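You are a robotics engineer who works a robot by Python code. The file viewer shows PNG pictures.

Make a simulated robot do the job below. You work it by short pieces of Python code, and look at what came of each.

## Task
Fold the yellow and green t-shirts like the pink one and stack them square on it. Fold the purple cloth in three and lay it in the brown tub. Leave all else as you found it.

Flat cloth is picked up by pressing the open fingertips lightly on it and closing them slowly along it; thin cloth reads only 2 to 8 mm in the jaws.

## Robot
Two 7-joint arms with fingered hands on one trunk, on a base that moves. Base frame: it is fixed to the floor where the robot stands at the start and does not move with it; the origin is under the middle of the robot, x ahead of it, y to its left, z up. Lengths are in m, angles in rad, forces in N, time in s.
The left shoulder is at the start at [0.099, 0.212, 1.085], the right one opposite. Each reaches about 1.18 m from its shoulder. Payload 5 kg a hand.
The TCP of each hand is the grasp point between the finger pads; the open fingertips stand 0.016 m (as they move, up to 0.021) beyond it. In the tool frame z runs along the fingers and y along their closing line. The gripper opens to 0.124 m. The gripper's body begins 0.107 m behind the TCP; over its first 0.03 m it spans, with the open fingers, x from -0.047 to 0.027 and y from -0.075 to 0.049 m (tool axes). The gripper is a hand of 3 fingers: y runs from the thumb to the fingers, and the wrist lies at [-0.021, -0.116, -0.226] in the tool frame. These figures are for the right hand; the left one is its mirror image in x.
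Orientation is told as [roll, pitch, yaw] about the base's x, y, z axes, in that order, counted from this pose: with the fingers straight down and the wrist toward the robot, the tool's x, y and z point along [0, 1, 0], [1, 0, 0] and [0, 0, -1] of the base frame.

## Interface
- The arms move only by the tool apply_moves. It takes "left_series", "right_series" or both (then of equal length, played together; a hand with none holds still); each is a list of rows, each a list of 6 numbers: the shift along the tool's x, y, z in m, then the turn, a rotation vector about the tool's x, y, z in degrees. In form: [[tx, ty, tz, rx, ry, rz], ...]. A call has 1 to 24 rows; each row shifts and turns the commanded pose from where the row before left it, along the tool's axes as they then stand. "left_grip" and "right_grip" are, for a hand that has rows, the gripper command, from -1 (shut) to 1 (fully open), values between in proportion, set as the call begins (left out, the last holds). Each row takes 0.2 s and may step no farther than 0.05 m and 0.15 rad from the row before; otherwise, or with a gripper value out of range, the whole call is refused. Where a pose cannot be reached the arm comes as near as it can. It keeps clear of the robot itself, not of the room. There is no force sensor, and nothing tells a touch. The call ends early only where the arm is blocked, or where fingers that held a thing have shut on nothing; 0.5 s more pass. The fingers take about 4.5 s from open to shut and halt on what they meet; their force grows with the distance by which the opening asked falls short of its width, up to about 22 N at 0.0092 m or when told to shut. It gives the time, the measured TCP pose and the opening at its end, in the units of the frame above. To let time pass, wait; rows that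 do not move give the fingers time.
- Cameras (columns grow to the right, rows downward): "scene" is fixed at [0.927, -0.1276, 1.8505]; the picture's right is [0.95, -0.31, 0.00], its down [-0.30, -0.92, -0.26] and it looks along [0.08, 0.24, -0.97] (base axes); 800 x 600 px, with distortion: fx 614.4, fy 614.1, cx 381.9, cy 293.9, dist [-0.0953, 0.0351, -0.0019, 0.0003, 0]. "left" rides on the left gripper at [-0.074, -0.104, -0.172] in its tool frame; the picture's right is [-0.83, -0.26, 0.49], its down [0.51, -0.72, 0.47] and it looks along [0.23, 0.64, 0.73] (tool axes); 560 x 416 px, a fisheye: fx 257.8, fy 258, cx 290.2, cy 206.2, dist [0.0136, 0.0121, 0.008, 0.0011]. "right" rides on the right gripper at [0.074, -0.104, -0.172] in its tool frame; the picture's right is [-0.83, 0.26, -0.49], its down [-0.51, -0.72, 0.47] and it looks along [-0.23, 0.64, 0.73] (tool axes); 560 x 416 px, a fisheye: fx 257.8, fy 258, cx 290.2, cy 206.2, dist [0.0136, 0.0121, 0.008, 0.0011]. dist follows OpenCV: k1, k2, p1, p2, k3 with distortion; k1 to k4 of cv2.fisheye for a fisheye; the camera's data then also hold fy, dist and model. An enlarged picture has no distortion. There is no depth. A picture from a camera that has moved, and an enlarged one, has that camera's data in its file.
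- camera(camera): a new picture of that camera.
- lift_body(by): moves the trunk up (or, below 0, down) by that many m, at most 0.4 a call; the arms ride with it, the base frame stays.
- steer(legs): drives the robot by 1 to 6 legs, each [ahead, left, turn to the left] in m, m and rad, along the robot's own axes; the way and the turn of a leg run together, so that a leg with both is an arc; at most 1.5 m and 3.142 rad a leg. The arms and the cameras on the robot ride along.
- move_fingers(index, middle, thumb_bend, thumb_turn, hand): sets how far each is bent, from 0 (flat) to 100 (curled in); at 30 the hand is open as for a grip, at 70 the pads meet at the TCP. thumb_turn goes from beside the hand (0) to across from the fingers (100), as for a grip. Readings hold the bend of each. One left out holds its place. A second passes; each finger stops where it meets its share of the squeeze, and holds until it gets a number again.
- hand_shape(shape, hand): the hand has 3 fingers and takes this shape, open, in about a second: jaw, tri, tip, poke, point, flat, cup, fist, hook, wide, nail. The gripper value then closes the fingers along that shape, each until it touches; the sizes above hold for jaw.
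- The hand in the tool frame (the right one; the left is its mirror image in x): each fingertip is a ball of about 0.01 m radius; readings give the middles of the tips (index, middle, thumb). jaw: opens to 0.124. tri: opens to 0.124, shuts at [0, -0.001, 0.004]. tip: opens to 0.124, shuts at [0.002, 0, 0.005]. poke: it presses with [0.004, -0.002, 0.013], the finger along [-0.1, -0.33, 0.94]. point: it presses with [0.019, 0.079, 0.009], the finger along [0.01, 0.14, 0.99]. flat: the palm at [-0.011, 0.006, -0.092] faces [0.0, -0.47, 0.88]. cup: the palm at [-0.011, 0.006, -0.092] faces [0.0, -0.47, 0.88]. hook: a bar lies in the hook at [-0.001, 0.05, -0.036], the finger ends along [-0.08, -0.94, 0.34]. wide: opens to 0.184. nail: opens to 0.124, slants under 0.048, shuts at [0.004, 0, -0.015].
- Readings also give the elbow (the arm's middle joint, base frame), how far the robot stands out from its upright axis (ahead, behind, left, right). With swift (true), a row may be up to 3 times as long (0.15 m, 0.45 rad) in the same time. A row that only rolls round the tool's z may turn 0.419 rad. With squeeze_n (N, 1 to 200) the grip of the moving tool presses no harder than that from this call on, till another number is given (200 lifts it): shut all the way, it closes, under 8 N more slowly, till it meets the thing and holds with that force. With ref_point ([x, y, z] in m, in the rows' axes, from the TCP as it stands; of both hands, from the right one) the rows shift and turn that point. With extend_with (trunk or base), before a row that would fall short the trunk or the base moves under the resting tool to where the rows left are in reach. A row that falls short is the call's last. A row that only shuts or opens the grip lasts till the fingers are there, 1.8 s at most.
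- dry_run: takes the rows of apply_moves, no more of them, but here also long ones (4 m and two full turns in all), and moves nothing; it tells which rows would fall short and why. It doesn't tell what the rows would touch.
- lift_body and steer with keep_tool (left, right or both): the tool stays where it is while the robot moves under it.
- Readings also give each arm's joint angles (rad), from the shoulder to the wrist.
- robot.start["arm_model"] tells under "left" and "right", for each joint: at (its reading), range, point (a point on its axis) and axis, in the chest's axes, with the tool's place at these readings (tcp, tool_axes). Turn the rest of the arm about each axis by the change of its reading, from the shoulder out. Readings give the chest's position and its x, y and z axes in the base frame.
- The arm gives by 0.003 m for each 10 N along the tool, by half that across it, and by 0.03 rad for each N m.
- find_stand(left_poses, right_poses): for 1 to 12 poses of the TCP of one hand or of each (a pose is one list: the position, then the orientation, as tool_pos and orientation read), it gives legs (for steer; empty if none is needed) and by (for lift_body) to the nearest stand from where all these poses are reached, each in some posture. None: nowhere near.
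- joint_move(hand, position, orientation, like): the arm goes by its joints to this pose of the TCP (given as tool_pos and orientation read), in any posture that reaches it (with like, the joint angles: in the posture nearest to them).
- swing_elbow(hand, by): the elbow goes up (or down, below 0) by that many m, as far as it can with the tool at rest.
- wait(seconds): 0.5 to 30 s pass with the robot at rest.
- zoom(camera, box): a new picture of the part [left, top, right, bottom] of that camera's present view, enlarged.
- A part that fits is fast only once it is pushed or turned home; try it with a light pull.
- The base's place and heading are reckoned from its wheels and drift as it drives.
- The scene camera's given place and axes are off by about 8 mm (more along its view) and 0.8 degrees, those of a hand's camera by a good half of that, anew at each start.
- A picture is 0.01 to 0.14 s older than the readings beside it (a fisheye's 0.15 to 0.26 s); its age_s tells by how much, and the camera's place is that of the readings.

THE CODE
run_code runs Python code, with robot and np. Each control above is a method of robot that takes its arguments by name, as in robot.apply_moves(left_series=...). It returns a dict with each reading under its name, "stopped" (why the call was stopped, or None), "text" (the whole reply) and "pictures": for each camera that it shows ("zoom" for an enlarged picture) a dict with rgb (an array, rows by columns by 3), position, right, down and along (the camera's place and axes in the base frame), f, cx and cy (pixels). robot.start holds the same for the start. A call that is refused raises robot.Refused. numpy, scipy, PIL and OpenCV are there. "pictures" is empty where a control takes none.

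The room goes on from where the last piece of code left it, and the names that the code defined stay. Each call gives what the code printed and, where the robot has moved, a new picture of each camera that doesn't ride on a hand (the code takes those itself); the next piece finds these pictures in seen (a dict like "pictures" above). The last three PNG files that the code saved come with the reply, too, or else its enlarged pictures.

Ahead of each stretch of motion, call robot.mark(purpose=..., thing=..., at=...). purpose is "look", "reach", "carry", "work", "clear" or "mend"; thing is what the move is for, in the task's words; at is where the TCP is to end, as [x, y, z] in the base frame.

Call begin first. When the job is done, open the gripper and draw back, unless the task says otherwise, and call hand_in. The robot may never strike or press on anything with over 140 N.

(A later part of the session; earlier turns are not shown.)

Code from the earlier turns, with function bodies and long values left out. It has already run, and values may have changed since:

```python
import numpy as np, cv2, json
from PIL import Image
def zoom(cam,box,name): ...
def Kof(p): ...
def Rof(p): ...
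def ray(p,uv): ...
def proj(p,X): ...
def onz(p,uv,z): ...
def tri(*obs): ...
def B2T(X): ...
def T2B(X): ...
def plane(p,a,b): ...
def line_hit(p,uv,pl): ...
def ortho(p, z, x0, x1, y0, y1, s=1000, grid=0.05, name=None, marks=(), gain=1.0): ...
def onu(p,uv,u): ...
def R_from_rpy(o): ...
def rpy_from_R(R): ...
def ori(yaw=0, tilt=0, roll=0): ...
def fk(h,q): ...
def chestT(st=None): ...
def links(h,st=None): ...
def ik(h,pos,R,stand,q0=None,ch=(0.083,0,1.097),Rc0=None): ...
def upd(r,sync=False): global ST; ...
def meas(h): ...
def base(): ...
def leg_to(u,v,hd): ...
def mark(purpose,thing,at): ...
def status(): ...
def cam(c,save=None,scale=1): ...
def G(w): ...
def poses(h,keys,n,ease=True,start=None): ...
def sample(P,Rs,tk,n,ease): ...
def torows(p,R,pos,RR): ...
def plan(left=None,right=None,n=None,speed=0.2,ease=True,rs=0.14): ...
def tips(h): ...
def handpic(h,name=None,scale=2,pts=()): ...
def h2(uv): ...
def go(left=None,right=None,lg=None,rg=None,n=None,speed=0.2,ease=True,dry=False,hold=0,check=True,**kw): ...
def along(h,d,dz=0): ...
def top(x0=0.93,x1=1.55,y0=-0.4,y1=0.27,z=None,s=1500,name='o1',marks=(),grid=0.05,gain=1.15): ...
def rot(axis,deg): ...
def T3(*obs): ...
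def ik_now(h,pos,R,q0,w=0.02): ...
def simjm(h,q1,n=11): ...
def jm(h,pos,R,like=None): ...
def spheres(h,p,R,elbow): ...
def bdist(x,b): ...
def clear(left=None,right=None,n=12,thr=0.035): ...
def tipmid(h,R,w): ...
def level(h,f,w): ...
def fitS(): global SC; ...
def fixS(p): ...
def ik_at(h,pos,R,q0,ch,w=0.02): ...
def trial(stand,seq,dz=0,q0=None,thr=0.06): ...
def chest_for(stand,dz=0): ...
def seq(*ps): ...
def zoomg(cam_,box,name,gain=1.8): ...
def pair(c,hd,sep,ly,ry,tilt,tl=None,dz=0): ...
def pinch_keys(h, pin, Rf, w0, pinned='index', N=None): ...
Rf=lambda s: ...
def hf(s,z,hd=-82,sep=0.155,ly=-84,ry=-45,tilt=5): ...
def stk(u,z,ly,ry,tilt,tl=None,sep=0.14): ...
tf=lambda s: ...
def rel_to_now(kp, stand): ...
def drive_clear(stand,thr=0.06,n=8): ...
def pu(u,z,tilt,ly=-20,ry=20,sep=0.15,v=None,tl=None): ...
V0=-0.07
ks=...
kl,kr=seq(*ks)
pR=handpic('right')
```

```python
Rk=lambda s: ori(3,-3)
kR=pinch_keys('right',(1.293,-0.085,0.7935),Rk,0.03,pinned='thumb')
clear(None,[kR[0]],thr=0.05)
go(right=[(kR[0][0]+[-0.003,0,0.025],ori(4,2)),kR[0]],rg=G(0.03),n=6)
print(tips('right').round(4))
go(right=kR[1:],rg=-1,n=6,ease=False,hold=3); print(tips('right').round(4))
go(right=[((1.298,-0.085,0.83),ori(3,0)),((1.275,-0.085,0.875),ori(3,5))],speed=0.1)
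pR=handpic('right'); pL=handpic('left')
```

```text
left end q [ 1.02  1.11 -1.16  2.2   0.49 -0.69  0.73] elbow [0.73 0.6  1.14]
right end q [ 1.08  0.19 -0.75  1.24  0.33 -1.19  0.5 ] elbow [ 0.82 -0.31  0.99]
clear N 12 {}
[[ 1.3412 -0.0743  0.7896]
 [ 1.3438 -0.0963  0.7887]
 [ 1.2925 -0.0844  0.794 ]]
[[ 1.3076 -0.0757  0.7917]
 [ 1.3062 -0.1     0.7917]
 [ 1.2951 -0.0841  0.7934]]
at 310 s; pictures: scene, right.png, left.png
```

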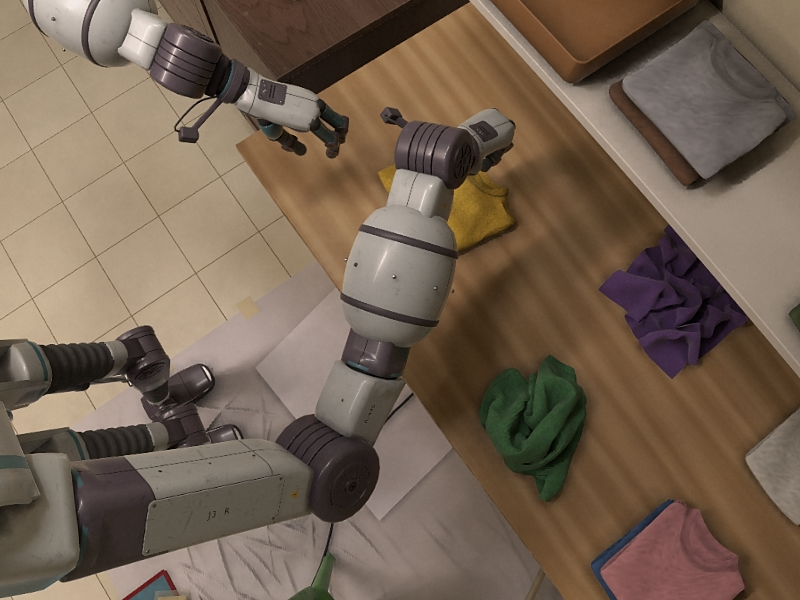

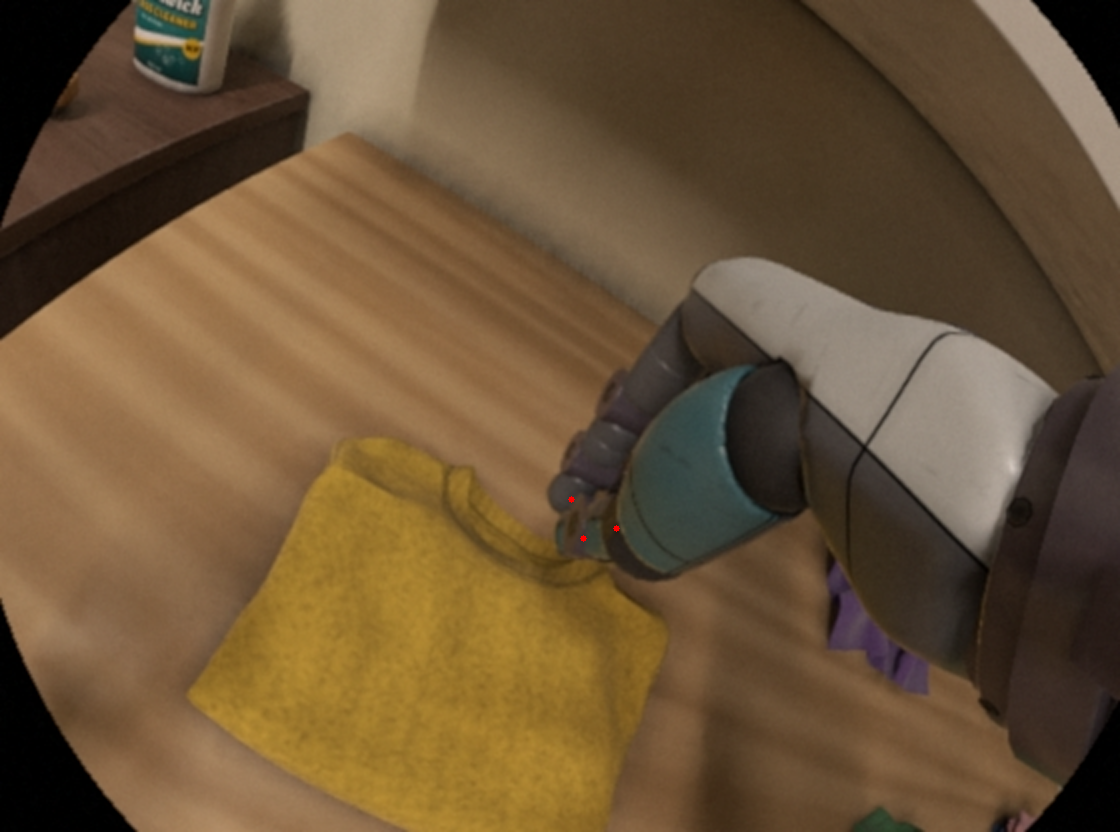

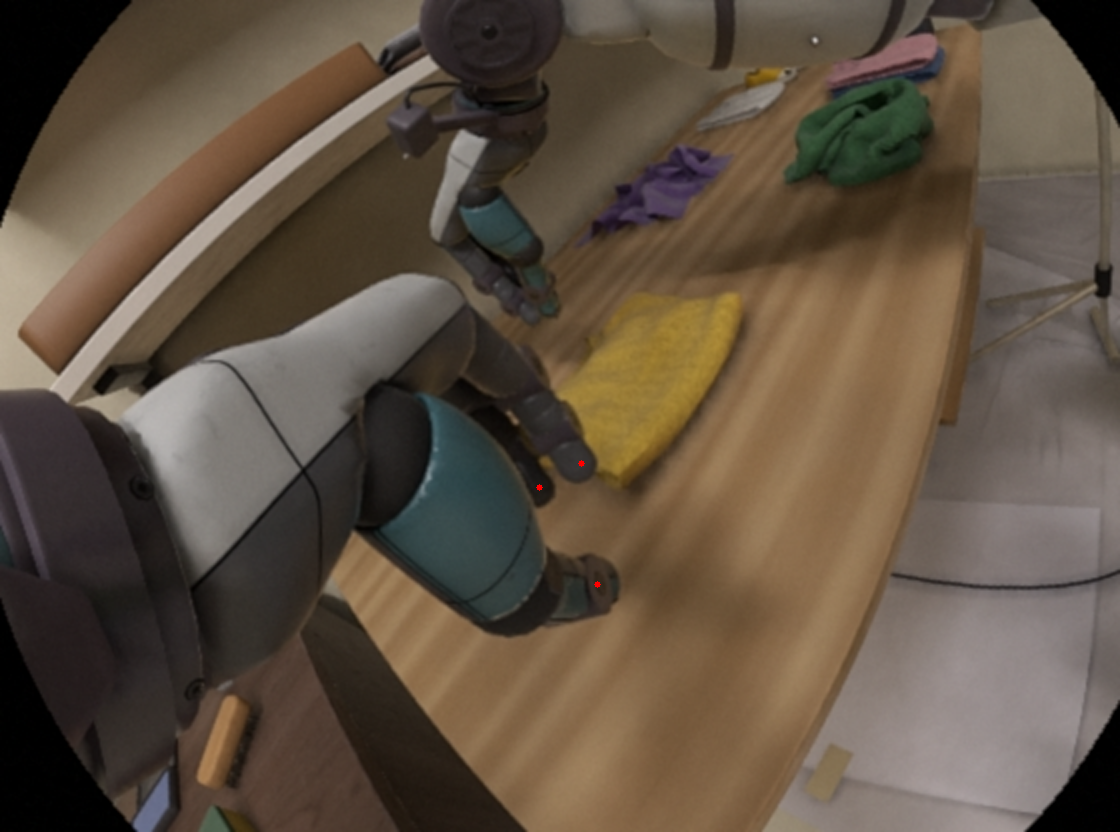

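```python
mark('mend','yellow t-shirt',(1.285,-0.172,0.80))
kl=[((1.20,0.04,0.875),ori(-25,8)),((1.275,0.022,0.845),ori(-16,2))]; kr=[((1.27,-0.15,0.865),ori(12,3)),((1.27,-0.178,0.845),ori(16,2))]
clear(kl,kr,thr=0.05)
go(kl,kr,lg=G(0.04),rg=G(0.04),speed=0.2)
pR=handpic('right'); pL=handpic('left')
a=ortho(pL,0.795,1.2,1.36,-0.22,0.07,s=3000,gain=1.5,grid=0.02,marks=np.r_[tips('right'),tips('left')]); b=ortho(pR,0.795,1.2,1.36,-0.22,0.07,s=3000,gain=1.5,grid=0.02,marks=np.r_[tips('right'),tips('left')])
Image.fromarray(np.vstack([a,b])).save('o2.png')
```

```text
left end q [ 1.25  0.61 -1.16  1.59  0.58 -1.07  0.8 ] elbow [0.88 0.42 1.08]
right end q [ 1.01  0.45 -0.71  1.53  0.58 -1.14  0.27] elbow [ 0.77 -0.43  0.99]
clear N 12 {}
at 313 s; pictures: scene, right.png, left.png, o2.png
```

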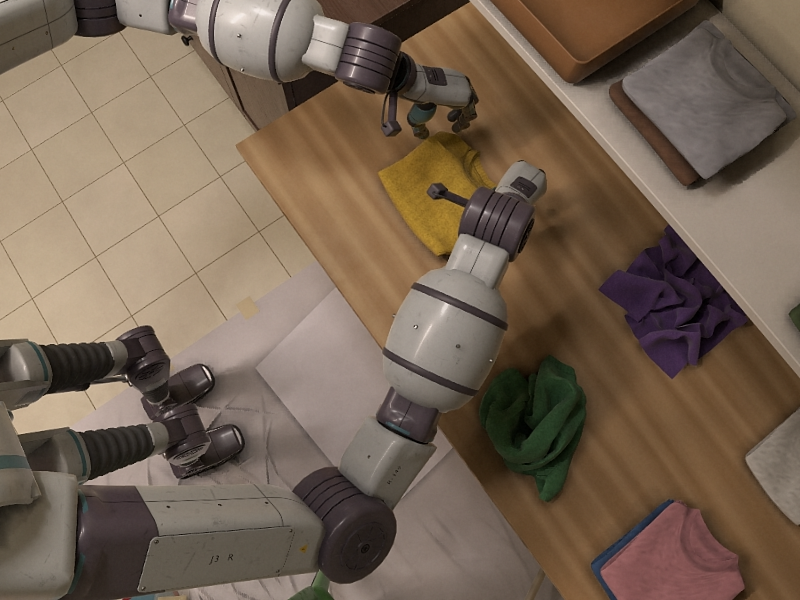

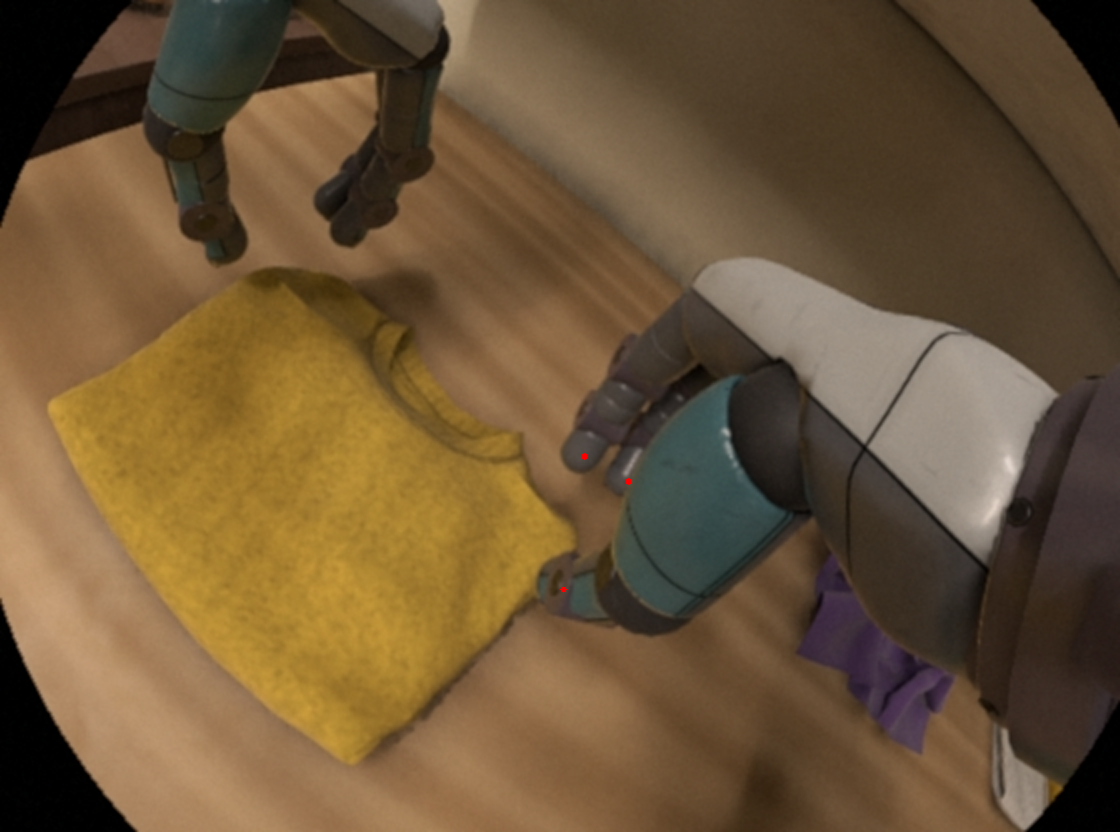

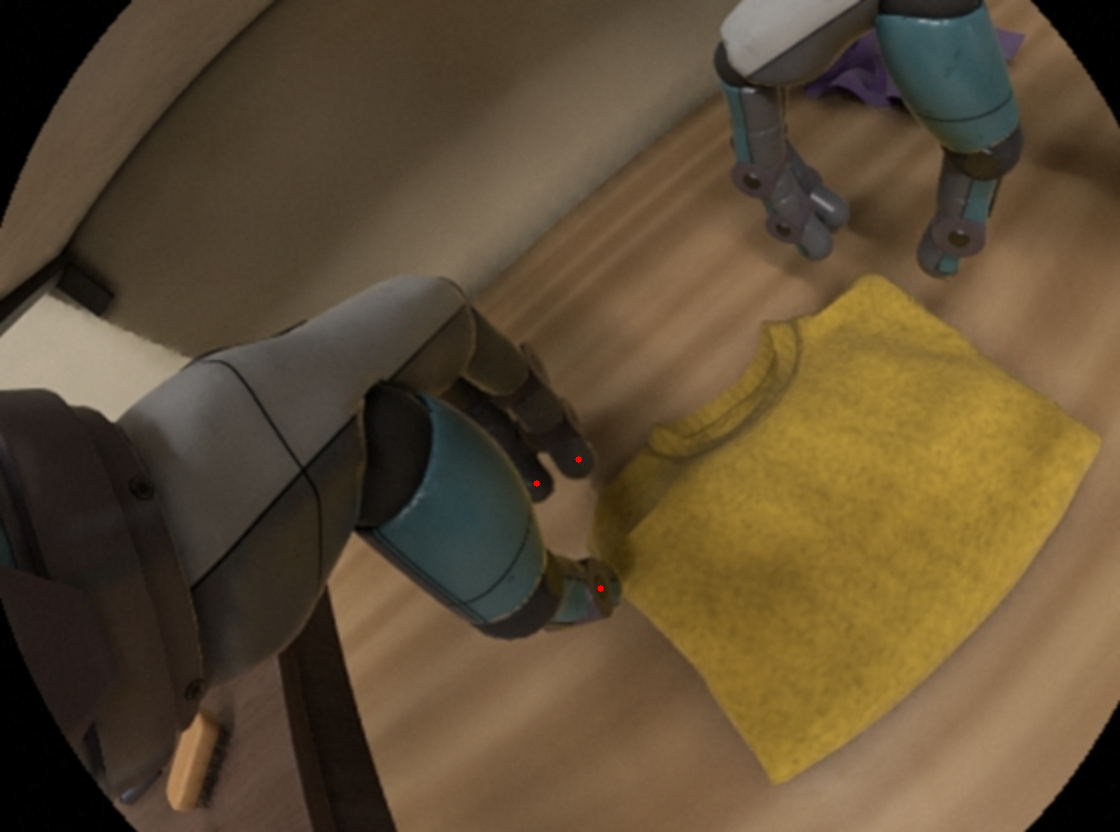

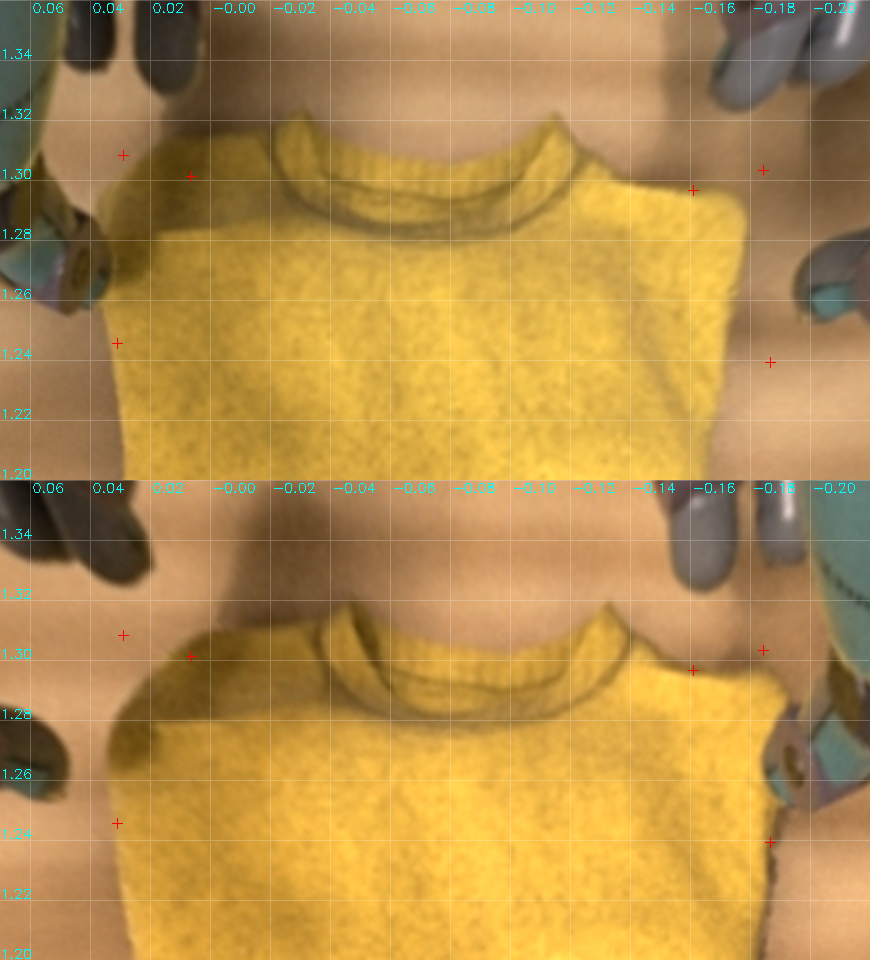

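```python
tl_=lambda s: -np.degrees(np.arcsin((0.010-0.004*s)/(0.056-0.036*s)))*0.9
kL=pinch_keys('left',(1.280,0.006,0.7965),lambda s:ori(-14,-10-5*s),0.038,pinned='thumb')
kR=pinch_keys('right',(1.262,-0.177,0.7945),lambda s:ori(14,-8-6*s),0.038,pinned='thumb')
for h,k in (('left',kL),('right',kR)): print([[ (k[i][0]+t).round(3).tolist() for t in tipmid(h,k[i][1],0.038*(1-i/(len(k)-1)))] for i in (0,-1)])
clear([kL[0]],[kR[0]],thr=0.04)
go([(kL[0][0]+[0,0,0.02],kL[0][1]),kL[0]],[(kR[0][0]+[0,0,0.02],kR[0][1]),kR[0]],n=6)
print(tips('left').round(4),tips('right').round(4))
go(kL[1:],kR[1:],lg=-1,rg=-1,n=7,ease=False,hold=3); print(tips('left').round(4),tips('right').round(4))
go([((1.283,0.004,0.83),ori(-14,-8)),((1.26,0.004,0.875),ori(-14,0))],[((1.265,-0.174,0.83),ori(14,-8)),((1.245,-0.174,0.875),ori(14,0))],speed=0.1)
pR=handpic('right'); pL=handpic('left')
```

```text
[[[1.333, -0.017, 0.785], [1.28, 0.006, 0.796]], [[1.317, -0.012, 0.785], [1.26, 0.011, 0.802]]]
[[[1.315, -0.154, 0.785], [1.262, -0.177, 0.794]], [[1.299, -0.159, 0.783], [1.242, -0.182, 0.8]]]
left end q [ 1.31  0.44 -1.18  1.27  0.75 -1.13  0.66] elbow [0.92 0.34 1.08]
right end q [ 1.09  0.34 -0.75  1.28  0.6  -1.21  0.23] elbow [ 0.81 -0.39  1.  ]
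clear N 12 {('LR', 'cam', 'cam'): (0.023, 11)}
[[ 1.3336 -0.0154  0.7874]
 [ 1.3396  0.0074  0.7872]
 [ 1.2779  0.0069  0.7984]] [[ 1.3169 -0.1539  0.789 ]
 [ 1.3228 -0.1774  0.7886]
 [ 1.2596 -0.1771  0.7988]]
[[ 1.2888 -0.0032  0.7926]
 [ 1.2979  0.0189  0.7929]
 [ 1.2839  0.0072  0.796 ]] [[ 1.2728 -0.1633  0.7908]
 [ 1.2777 -0.1889  0.7919]
 [ 1.2593 -0.1763  0.795 ]]
at 320 s; pictures: scene, right.png, left.png
```

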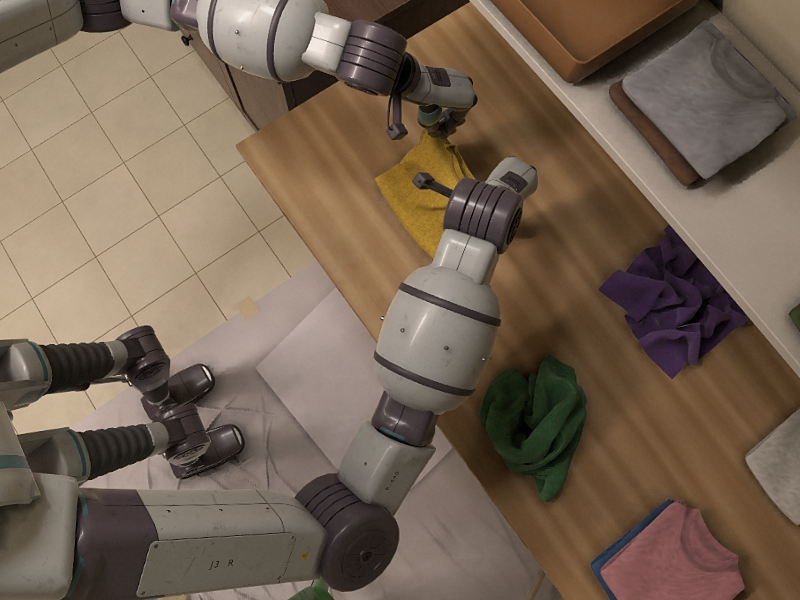

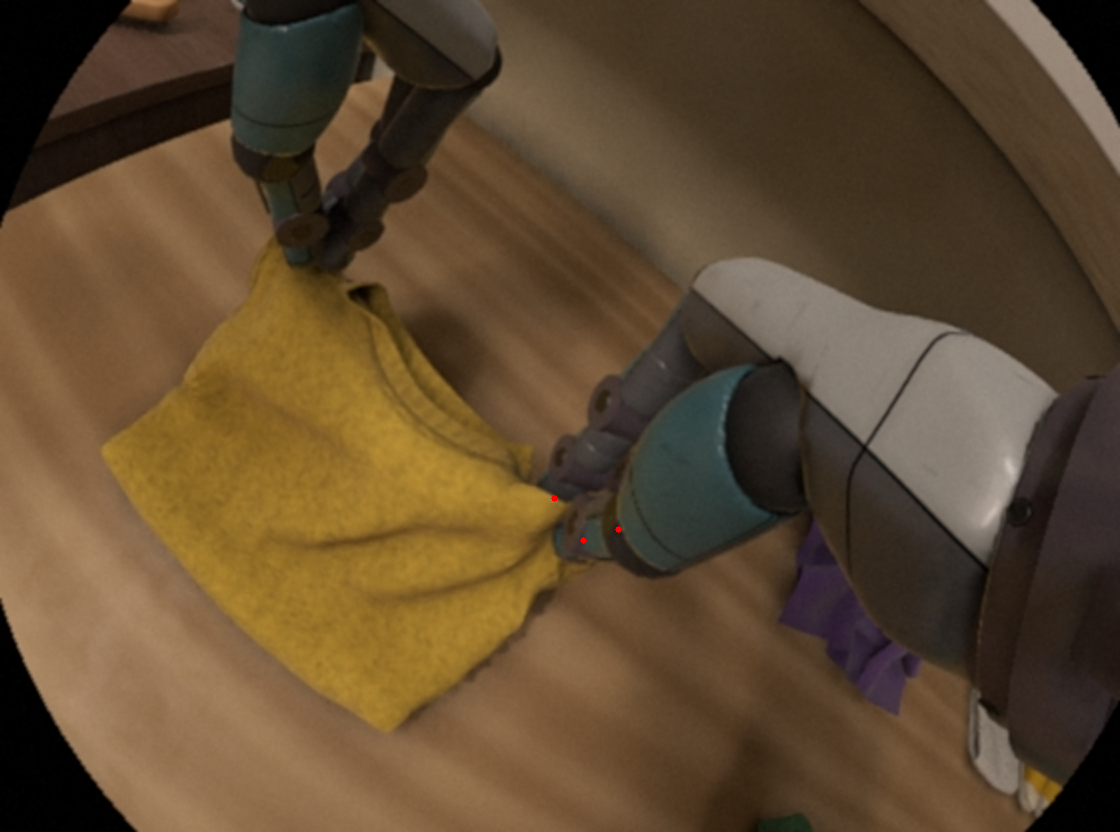

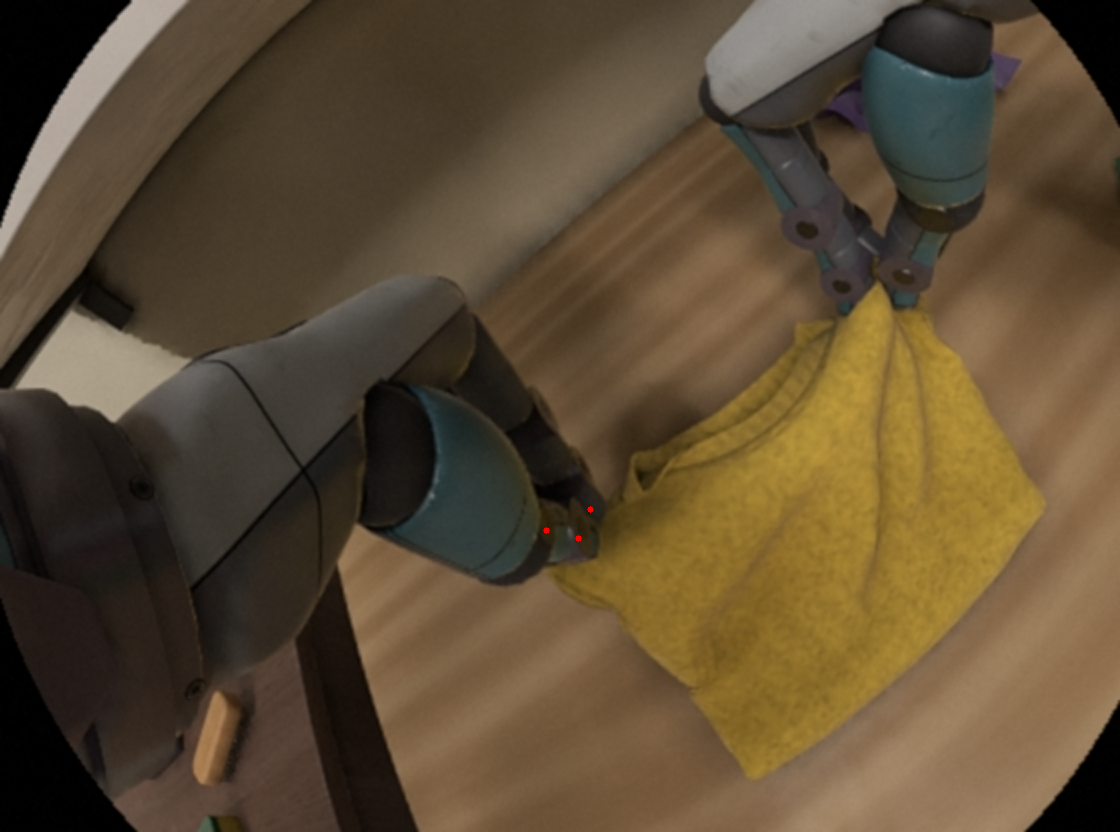

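```python
def two(uL,uR,z,tilt,vl=0.006,vr=-0.176): return ((uL,vl,z),ori(-15,tilt)),((uR,vr,z),ori(15,tilt))
kl,kr=seq(two(1.21,1.20,0.92,6),two(1.14,1.14,0.935,12),two(1.07,1.08,0.90,20))
clear(kl,kr,thr=0.05)
go(kl,kr,speed=0.15)
top(0.95,1.45,-0.35,0.25); pR=handpic('right')
```

```text
left end q [ 1.    0.8  -1.21  2.25 -0.01 -1.27  1.23] elbow [0.79 0.5  1.05]
right end q [ 0.56  0.7  -0.57  2.19  0.27 -1.01  0.55] elbow [ 0.58 -0.52  0.96]
clear N 12 {('LR', 'cam', 'cam'): (0.045, 0)}
at 323 s; pictures: scene, o1.png, right.png
```

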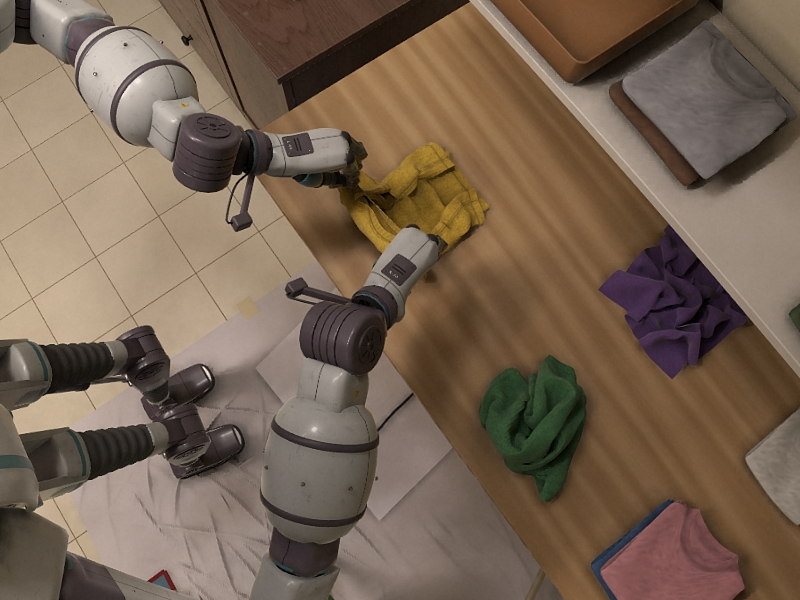

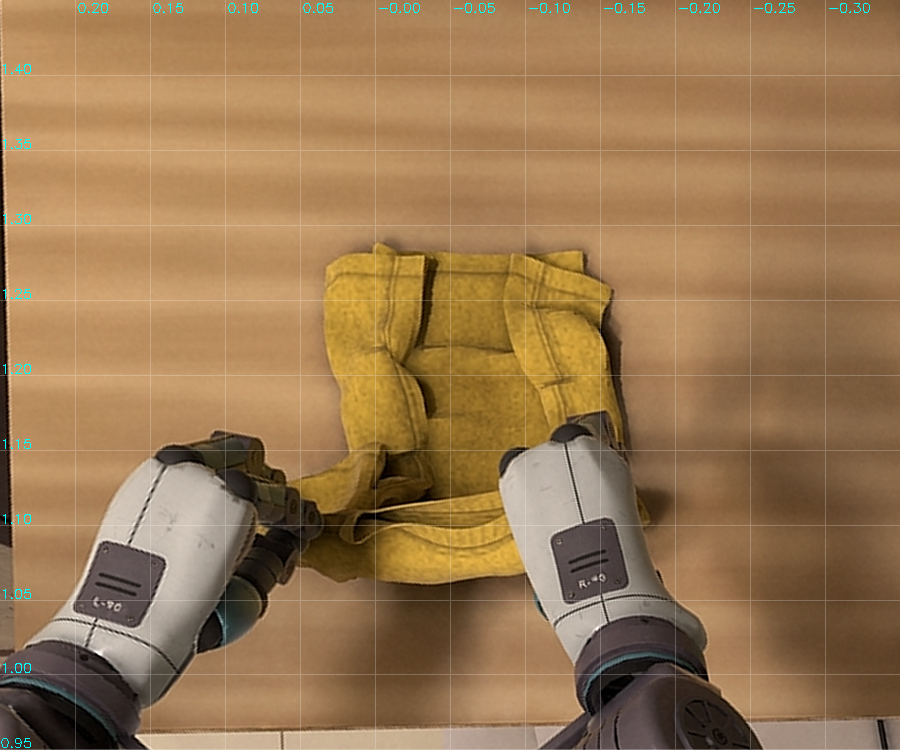

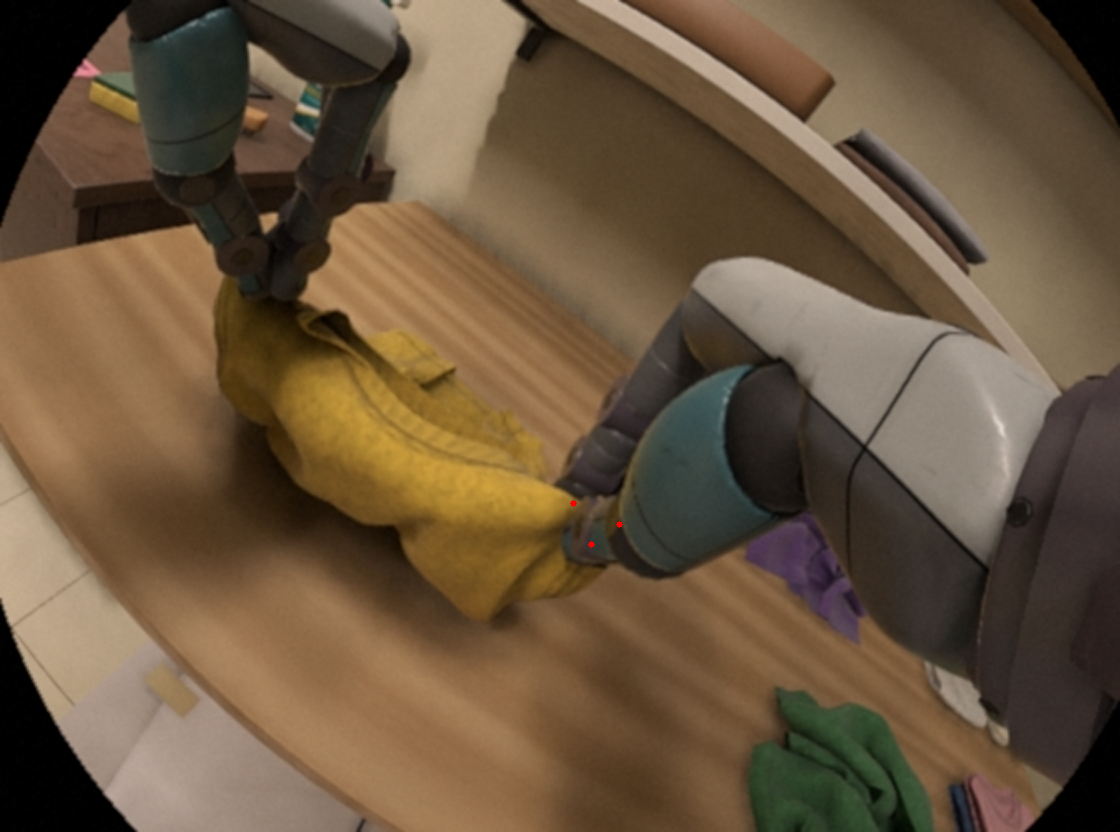

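```python
kl,kr=seq(two(1.02,1.03,0.85,26),two(0.985,0.998,0.806,32,vl=0.008,vr=-0.178))
clear(kl,kr,thr=0.05)
go(kl,kr,speed=0.1)
top(0.90,1.40,-0.35,0.25); pR=handpic('right'); pL=handpic('left'); status()
```

```text
left end q [ 0.72  0.82 -1.34  2.22 -0.64 -1.17  1.49] elbow [0.7  0.52 1.  ]
right end q [ 0.13  0.66 -0.46  2.18 -0.15 -0.56  0.67] elbow [ 0.42 -0.49  0.93]
clear N 12 {}
t 324.9 base [ 0.459 -0.002 -5.5  ] chest [ 0.4882 -0.003   1.3249]
left tcp [0.9826 0.0084 0.8077] err [-0.0024  0.0004  0.0017] rot err [-0.004  0.002 -0.005] w 0.0 elbow [0.7  0.52 1.  ] q [ 0.72  0.82 -1.34  2.23 -0.64 -1.17  1.49] bend [70.0, 71.0, 70.0, 100.0]
right tcp [ 0.9962 -0.1771  0.808 ] err [-0.0018  0.0009  0.002 ] rot err [0.002 0.001 0.004] w 0.0 elbow [ 0.42 -0.49  0.93] q [ 0.13  0.66 -0.46  2.18 -0.14 -0.56  0.67] bend [70.0, 70.0, 70.0, 100.0]
at 325 s; pictures: scene, o1.png, right.png, left.png
```

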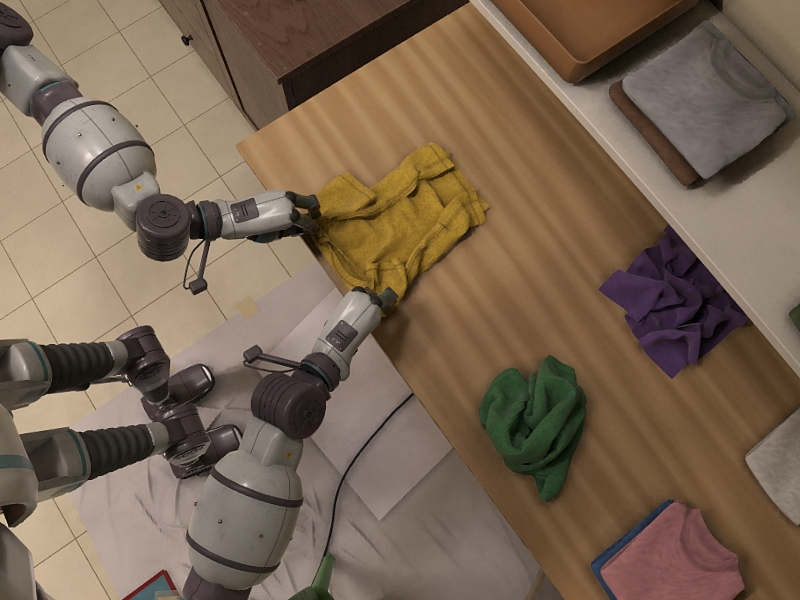

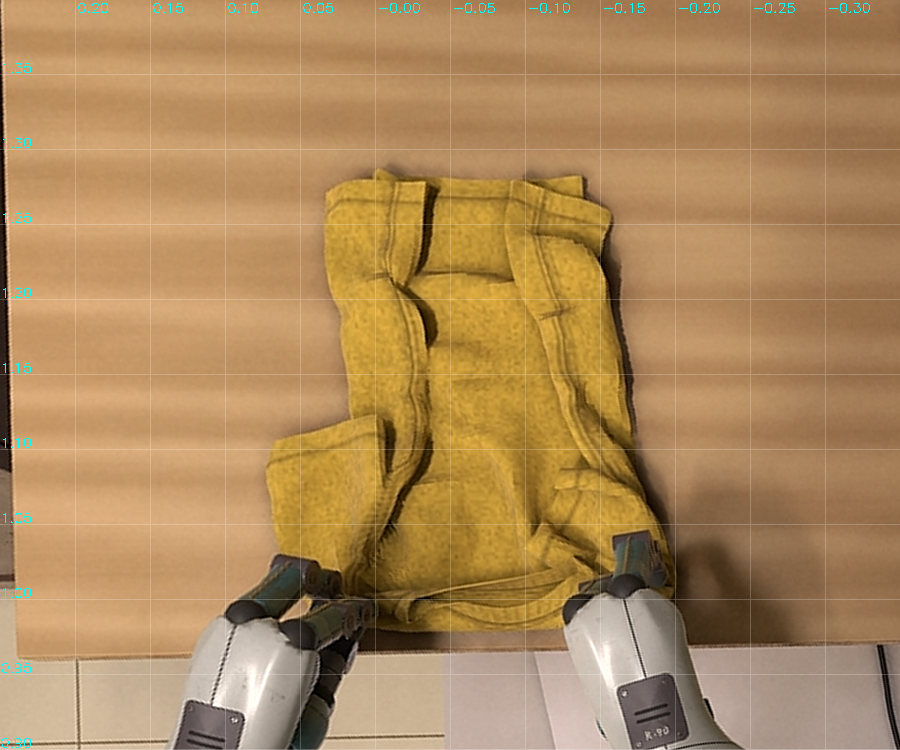

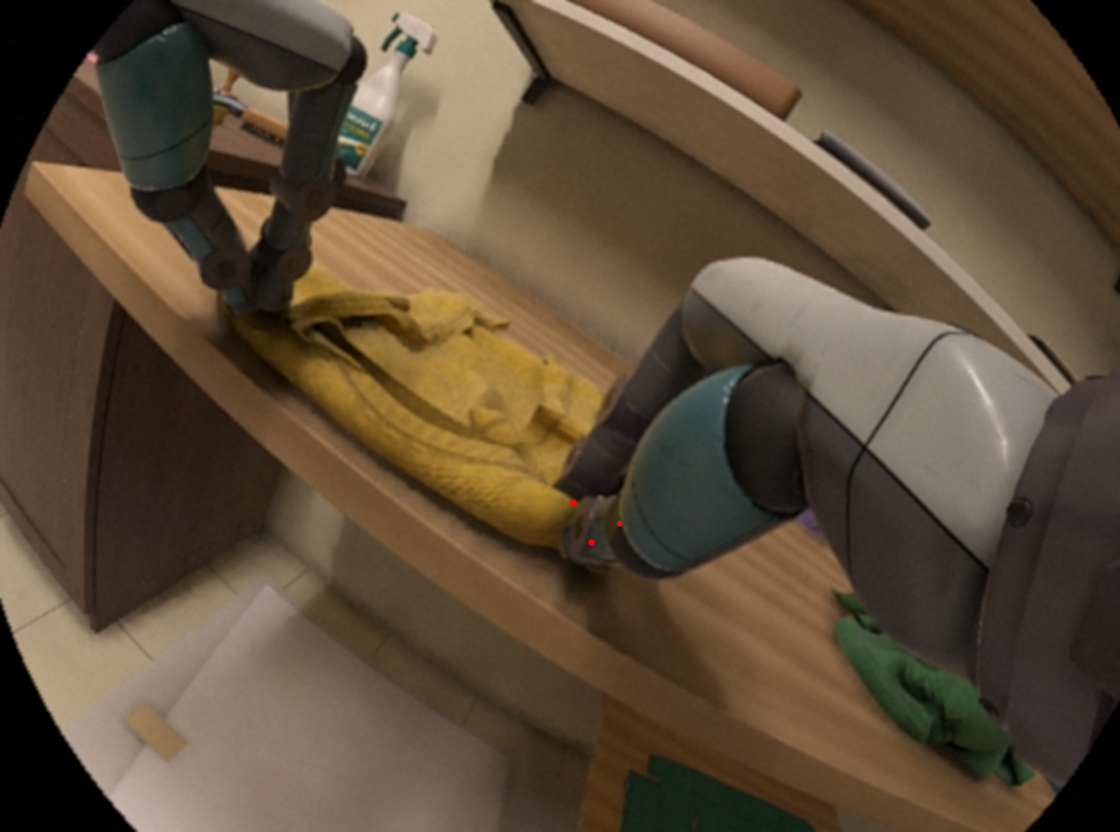

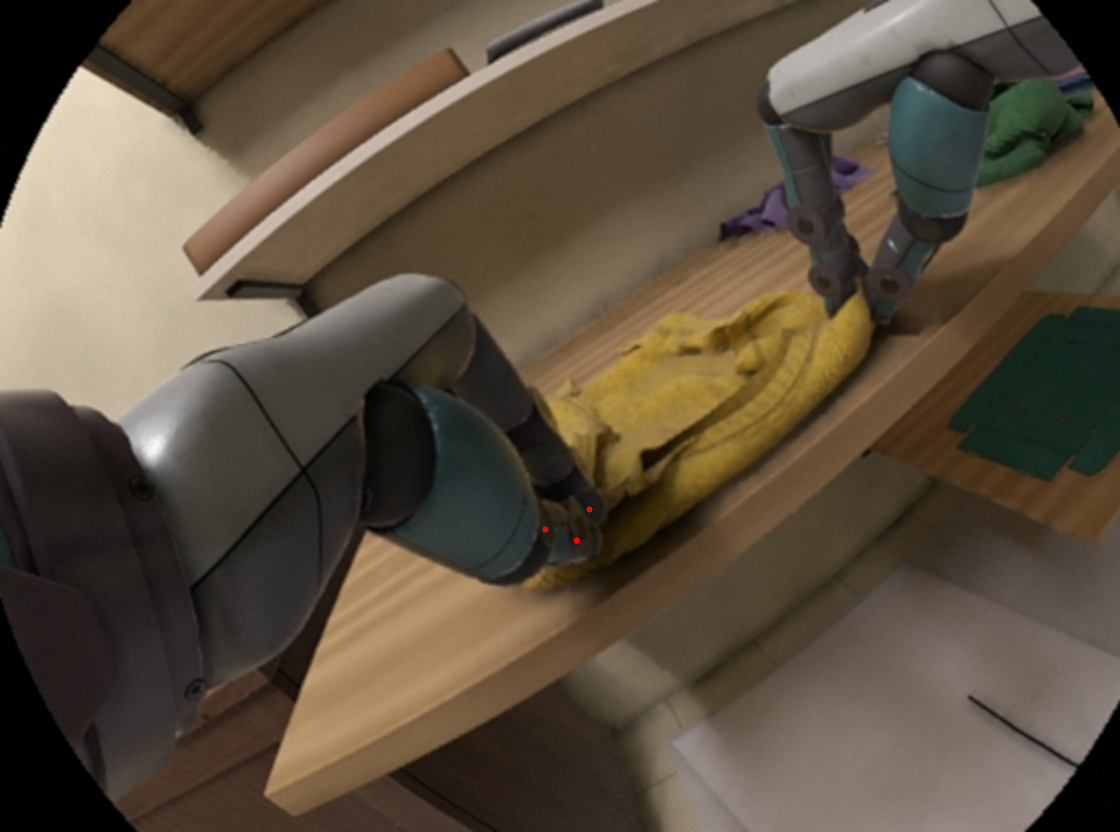

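```python
mark('clear','yellow t-shirt',(0.95,-0.19,0.85))
go([(along('left',-0.005,0.003),None)],[(along('right',-0.005,0.003),None)],lg=G(0.022),rg=G(0.022),n=4)
mark('reach','yellow t-shirt',(1.085,0.065,0.80))
kl=[(along('left',-0.035,0.006),None),(along('left',-0.04,0.05),None),((1.07,0.075,0.865),ori(-75,8))]
kr=[(along('right',-0.035,0.006),None),(along('right',-0.04,0.05),None),((1.03,-0.235,0.885),ori(35,12))]
clear(kl,kr,thr=0.05)
go(kl,kr,lg=G(0.035),rg=G(0.035),speed=0.2)
top(0.90,1.40,-0.35,0.25); pR=handpic('right'); pL=handpic('left'); status()
```

```text
left end q [ 1.77  1.   -1.96  1.94  1.68 -0.39 -0.5 ] elbow [0.85 0.56 1.27]
right end q [ 0.69  1.04 -0.72  2.15  0.84 -0.77  0.21] elbow [ 0.57 -0.63  1.08]
clear N 13 {}
t 329.4 base [ 0.459 -0.002 -5.5  ] chest [ 0.4898 -0.0036  1.3246]
left tcp [1.0696 0.076  0.8658] err [-0.0004  0.001   0.0008] rot err [ 0.001  0.002 -0.001] w 0.0359 elbow [0.83 0.57 1.24] q [ 1.65  1.02 -1.8   1.94  1.63 -0.46 -0.48] bend [59.0, 59.0, 58.0, 100.0]
right tcp [ 1.0295 -0.2337  0.8863] err [-0.0005  0.0013  0.0013] rot err [ 0.002 -0.     0.002] w 0.0328 elbow [ 0.57 -0.63  1.09] q [ 0.72  1.06 -0.76  2.15  0.84 -0.75  0.24] bend [59.0, 59.0, 59.0, 100.0]
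at 329 s; pictures: scene, o1.png, right.png, left.png
```

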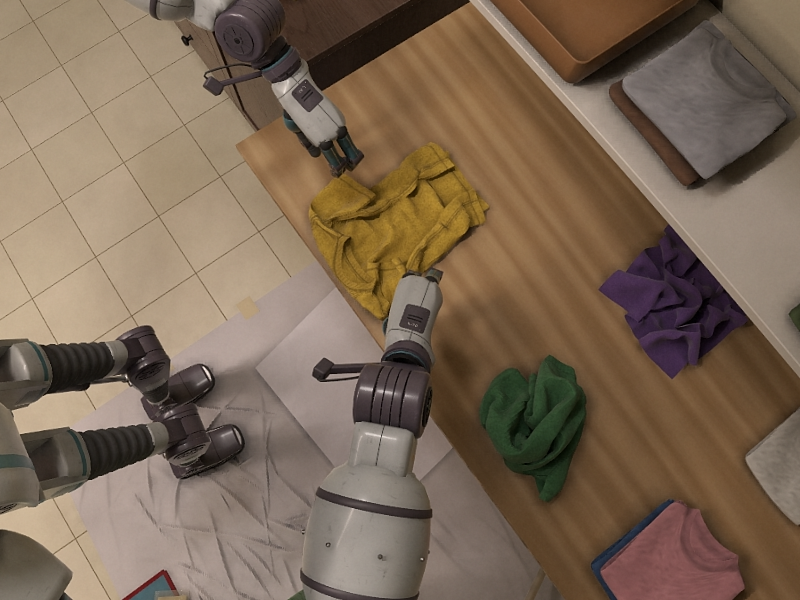

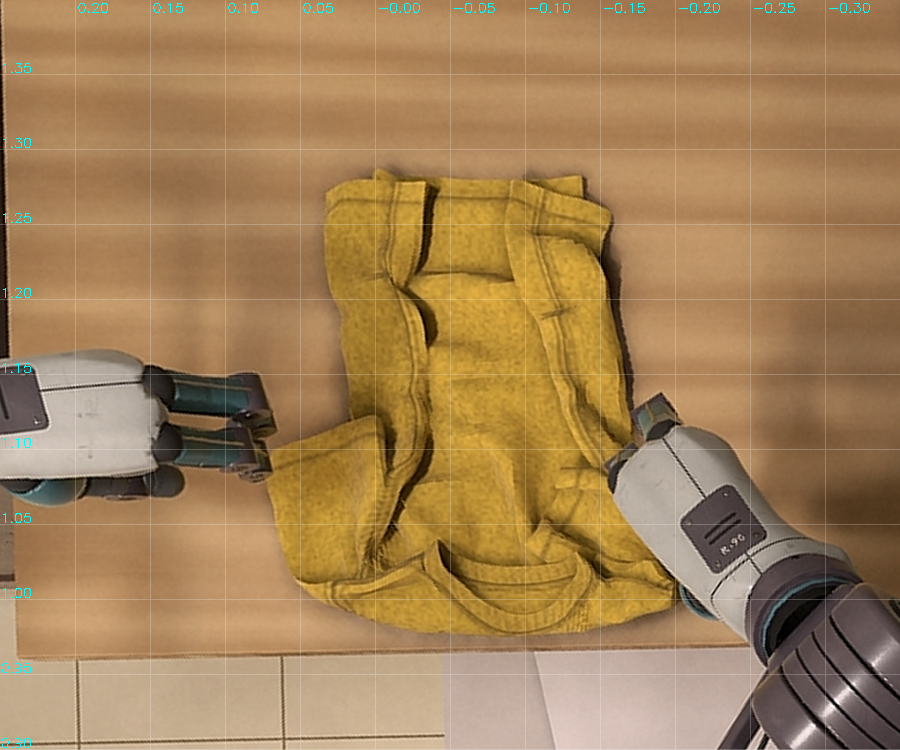

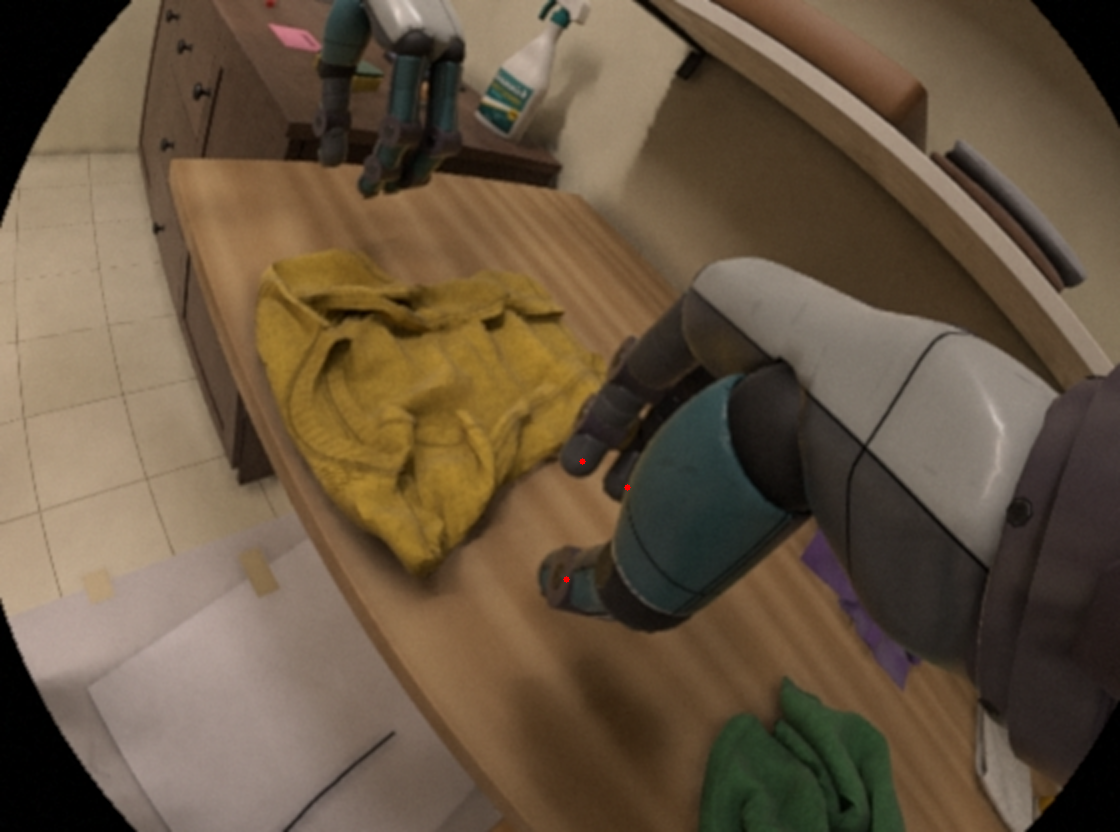

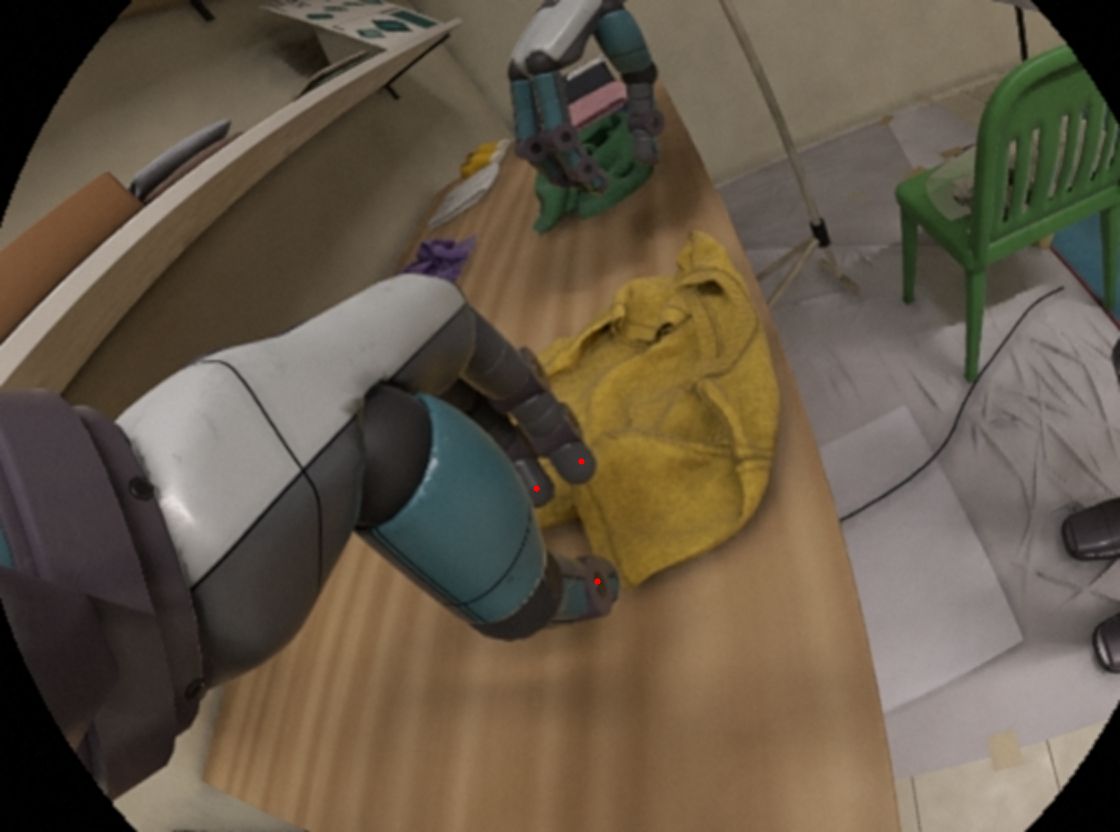

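```python
a=ortho(pL,0.787,0.94,1.16,-0.22,0.12,s=2800,gain=1.4,grid=0.02,marks=np.r_[tips('right'),tips('left')]); b=ortho(pR,0.795,0.94,1.16,-0.22,0.12,s=2800,gain=1.4,grid=0.02,marks=np.r_[tips('right'),tips('left')])
Image.fromarray(np.vstack([a,b])).save('o2.png')
zR=zoomg('right',[120,130,290,300],'z1',1.4); zS=zoomg('scene',[300,190,440,330],'z2',1.4)
```

```text
at 329 s; pictures: o2.png, z1.png, z2.png
```

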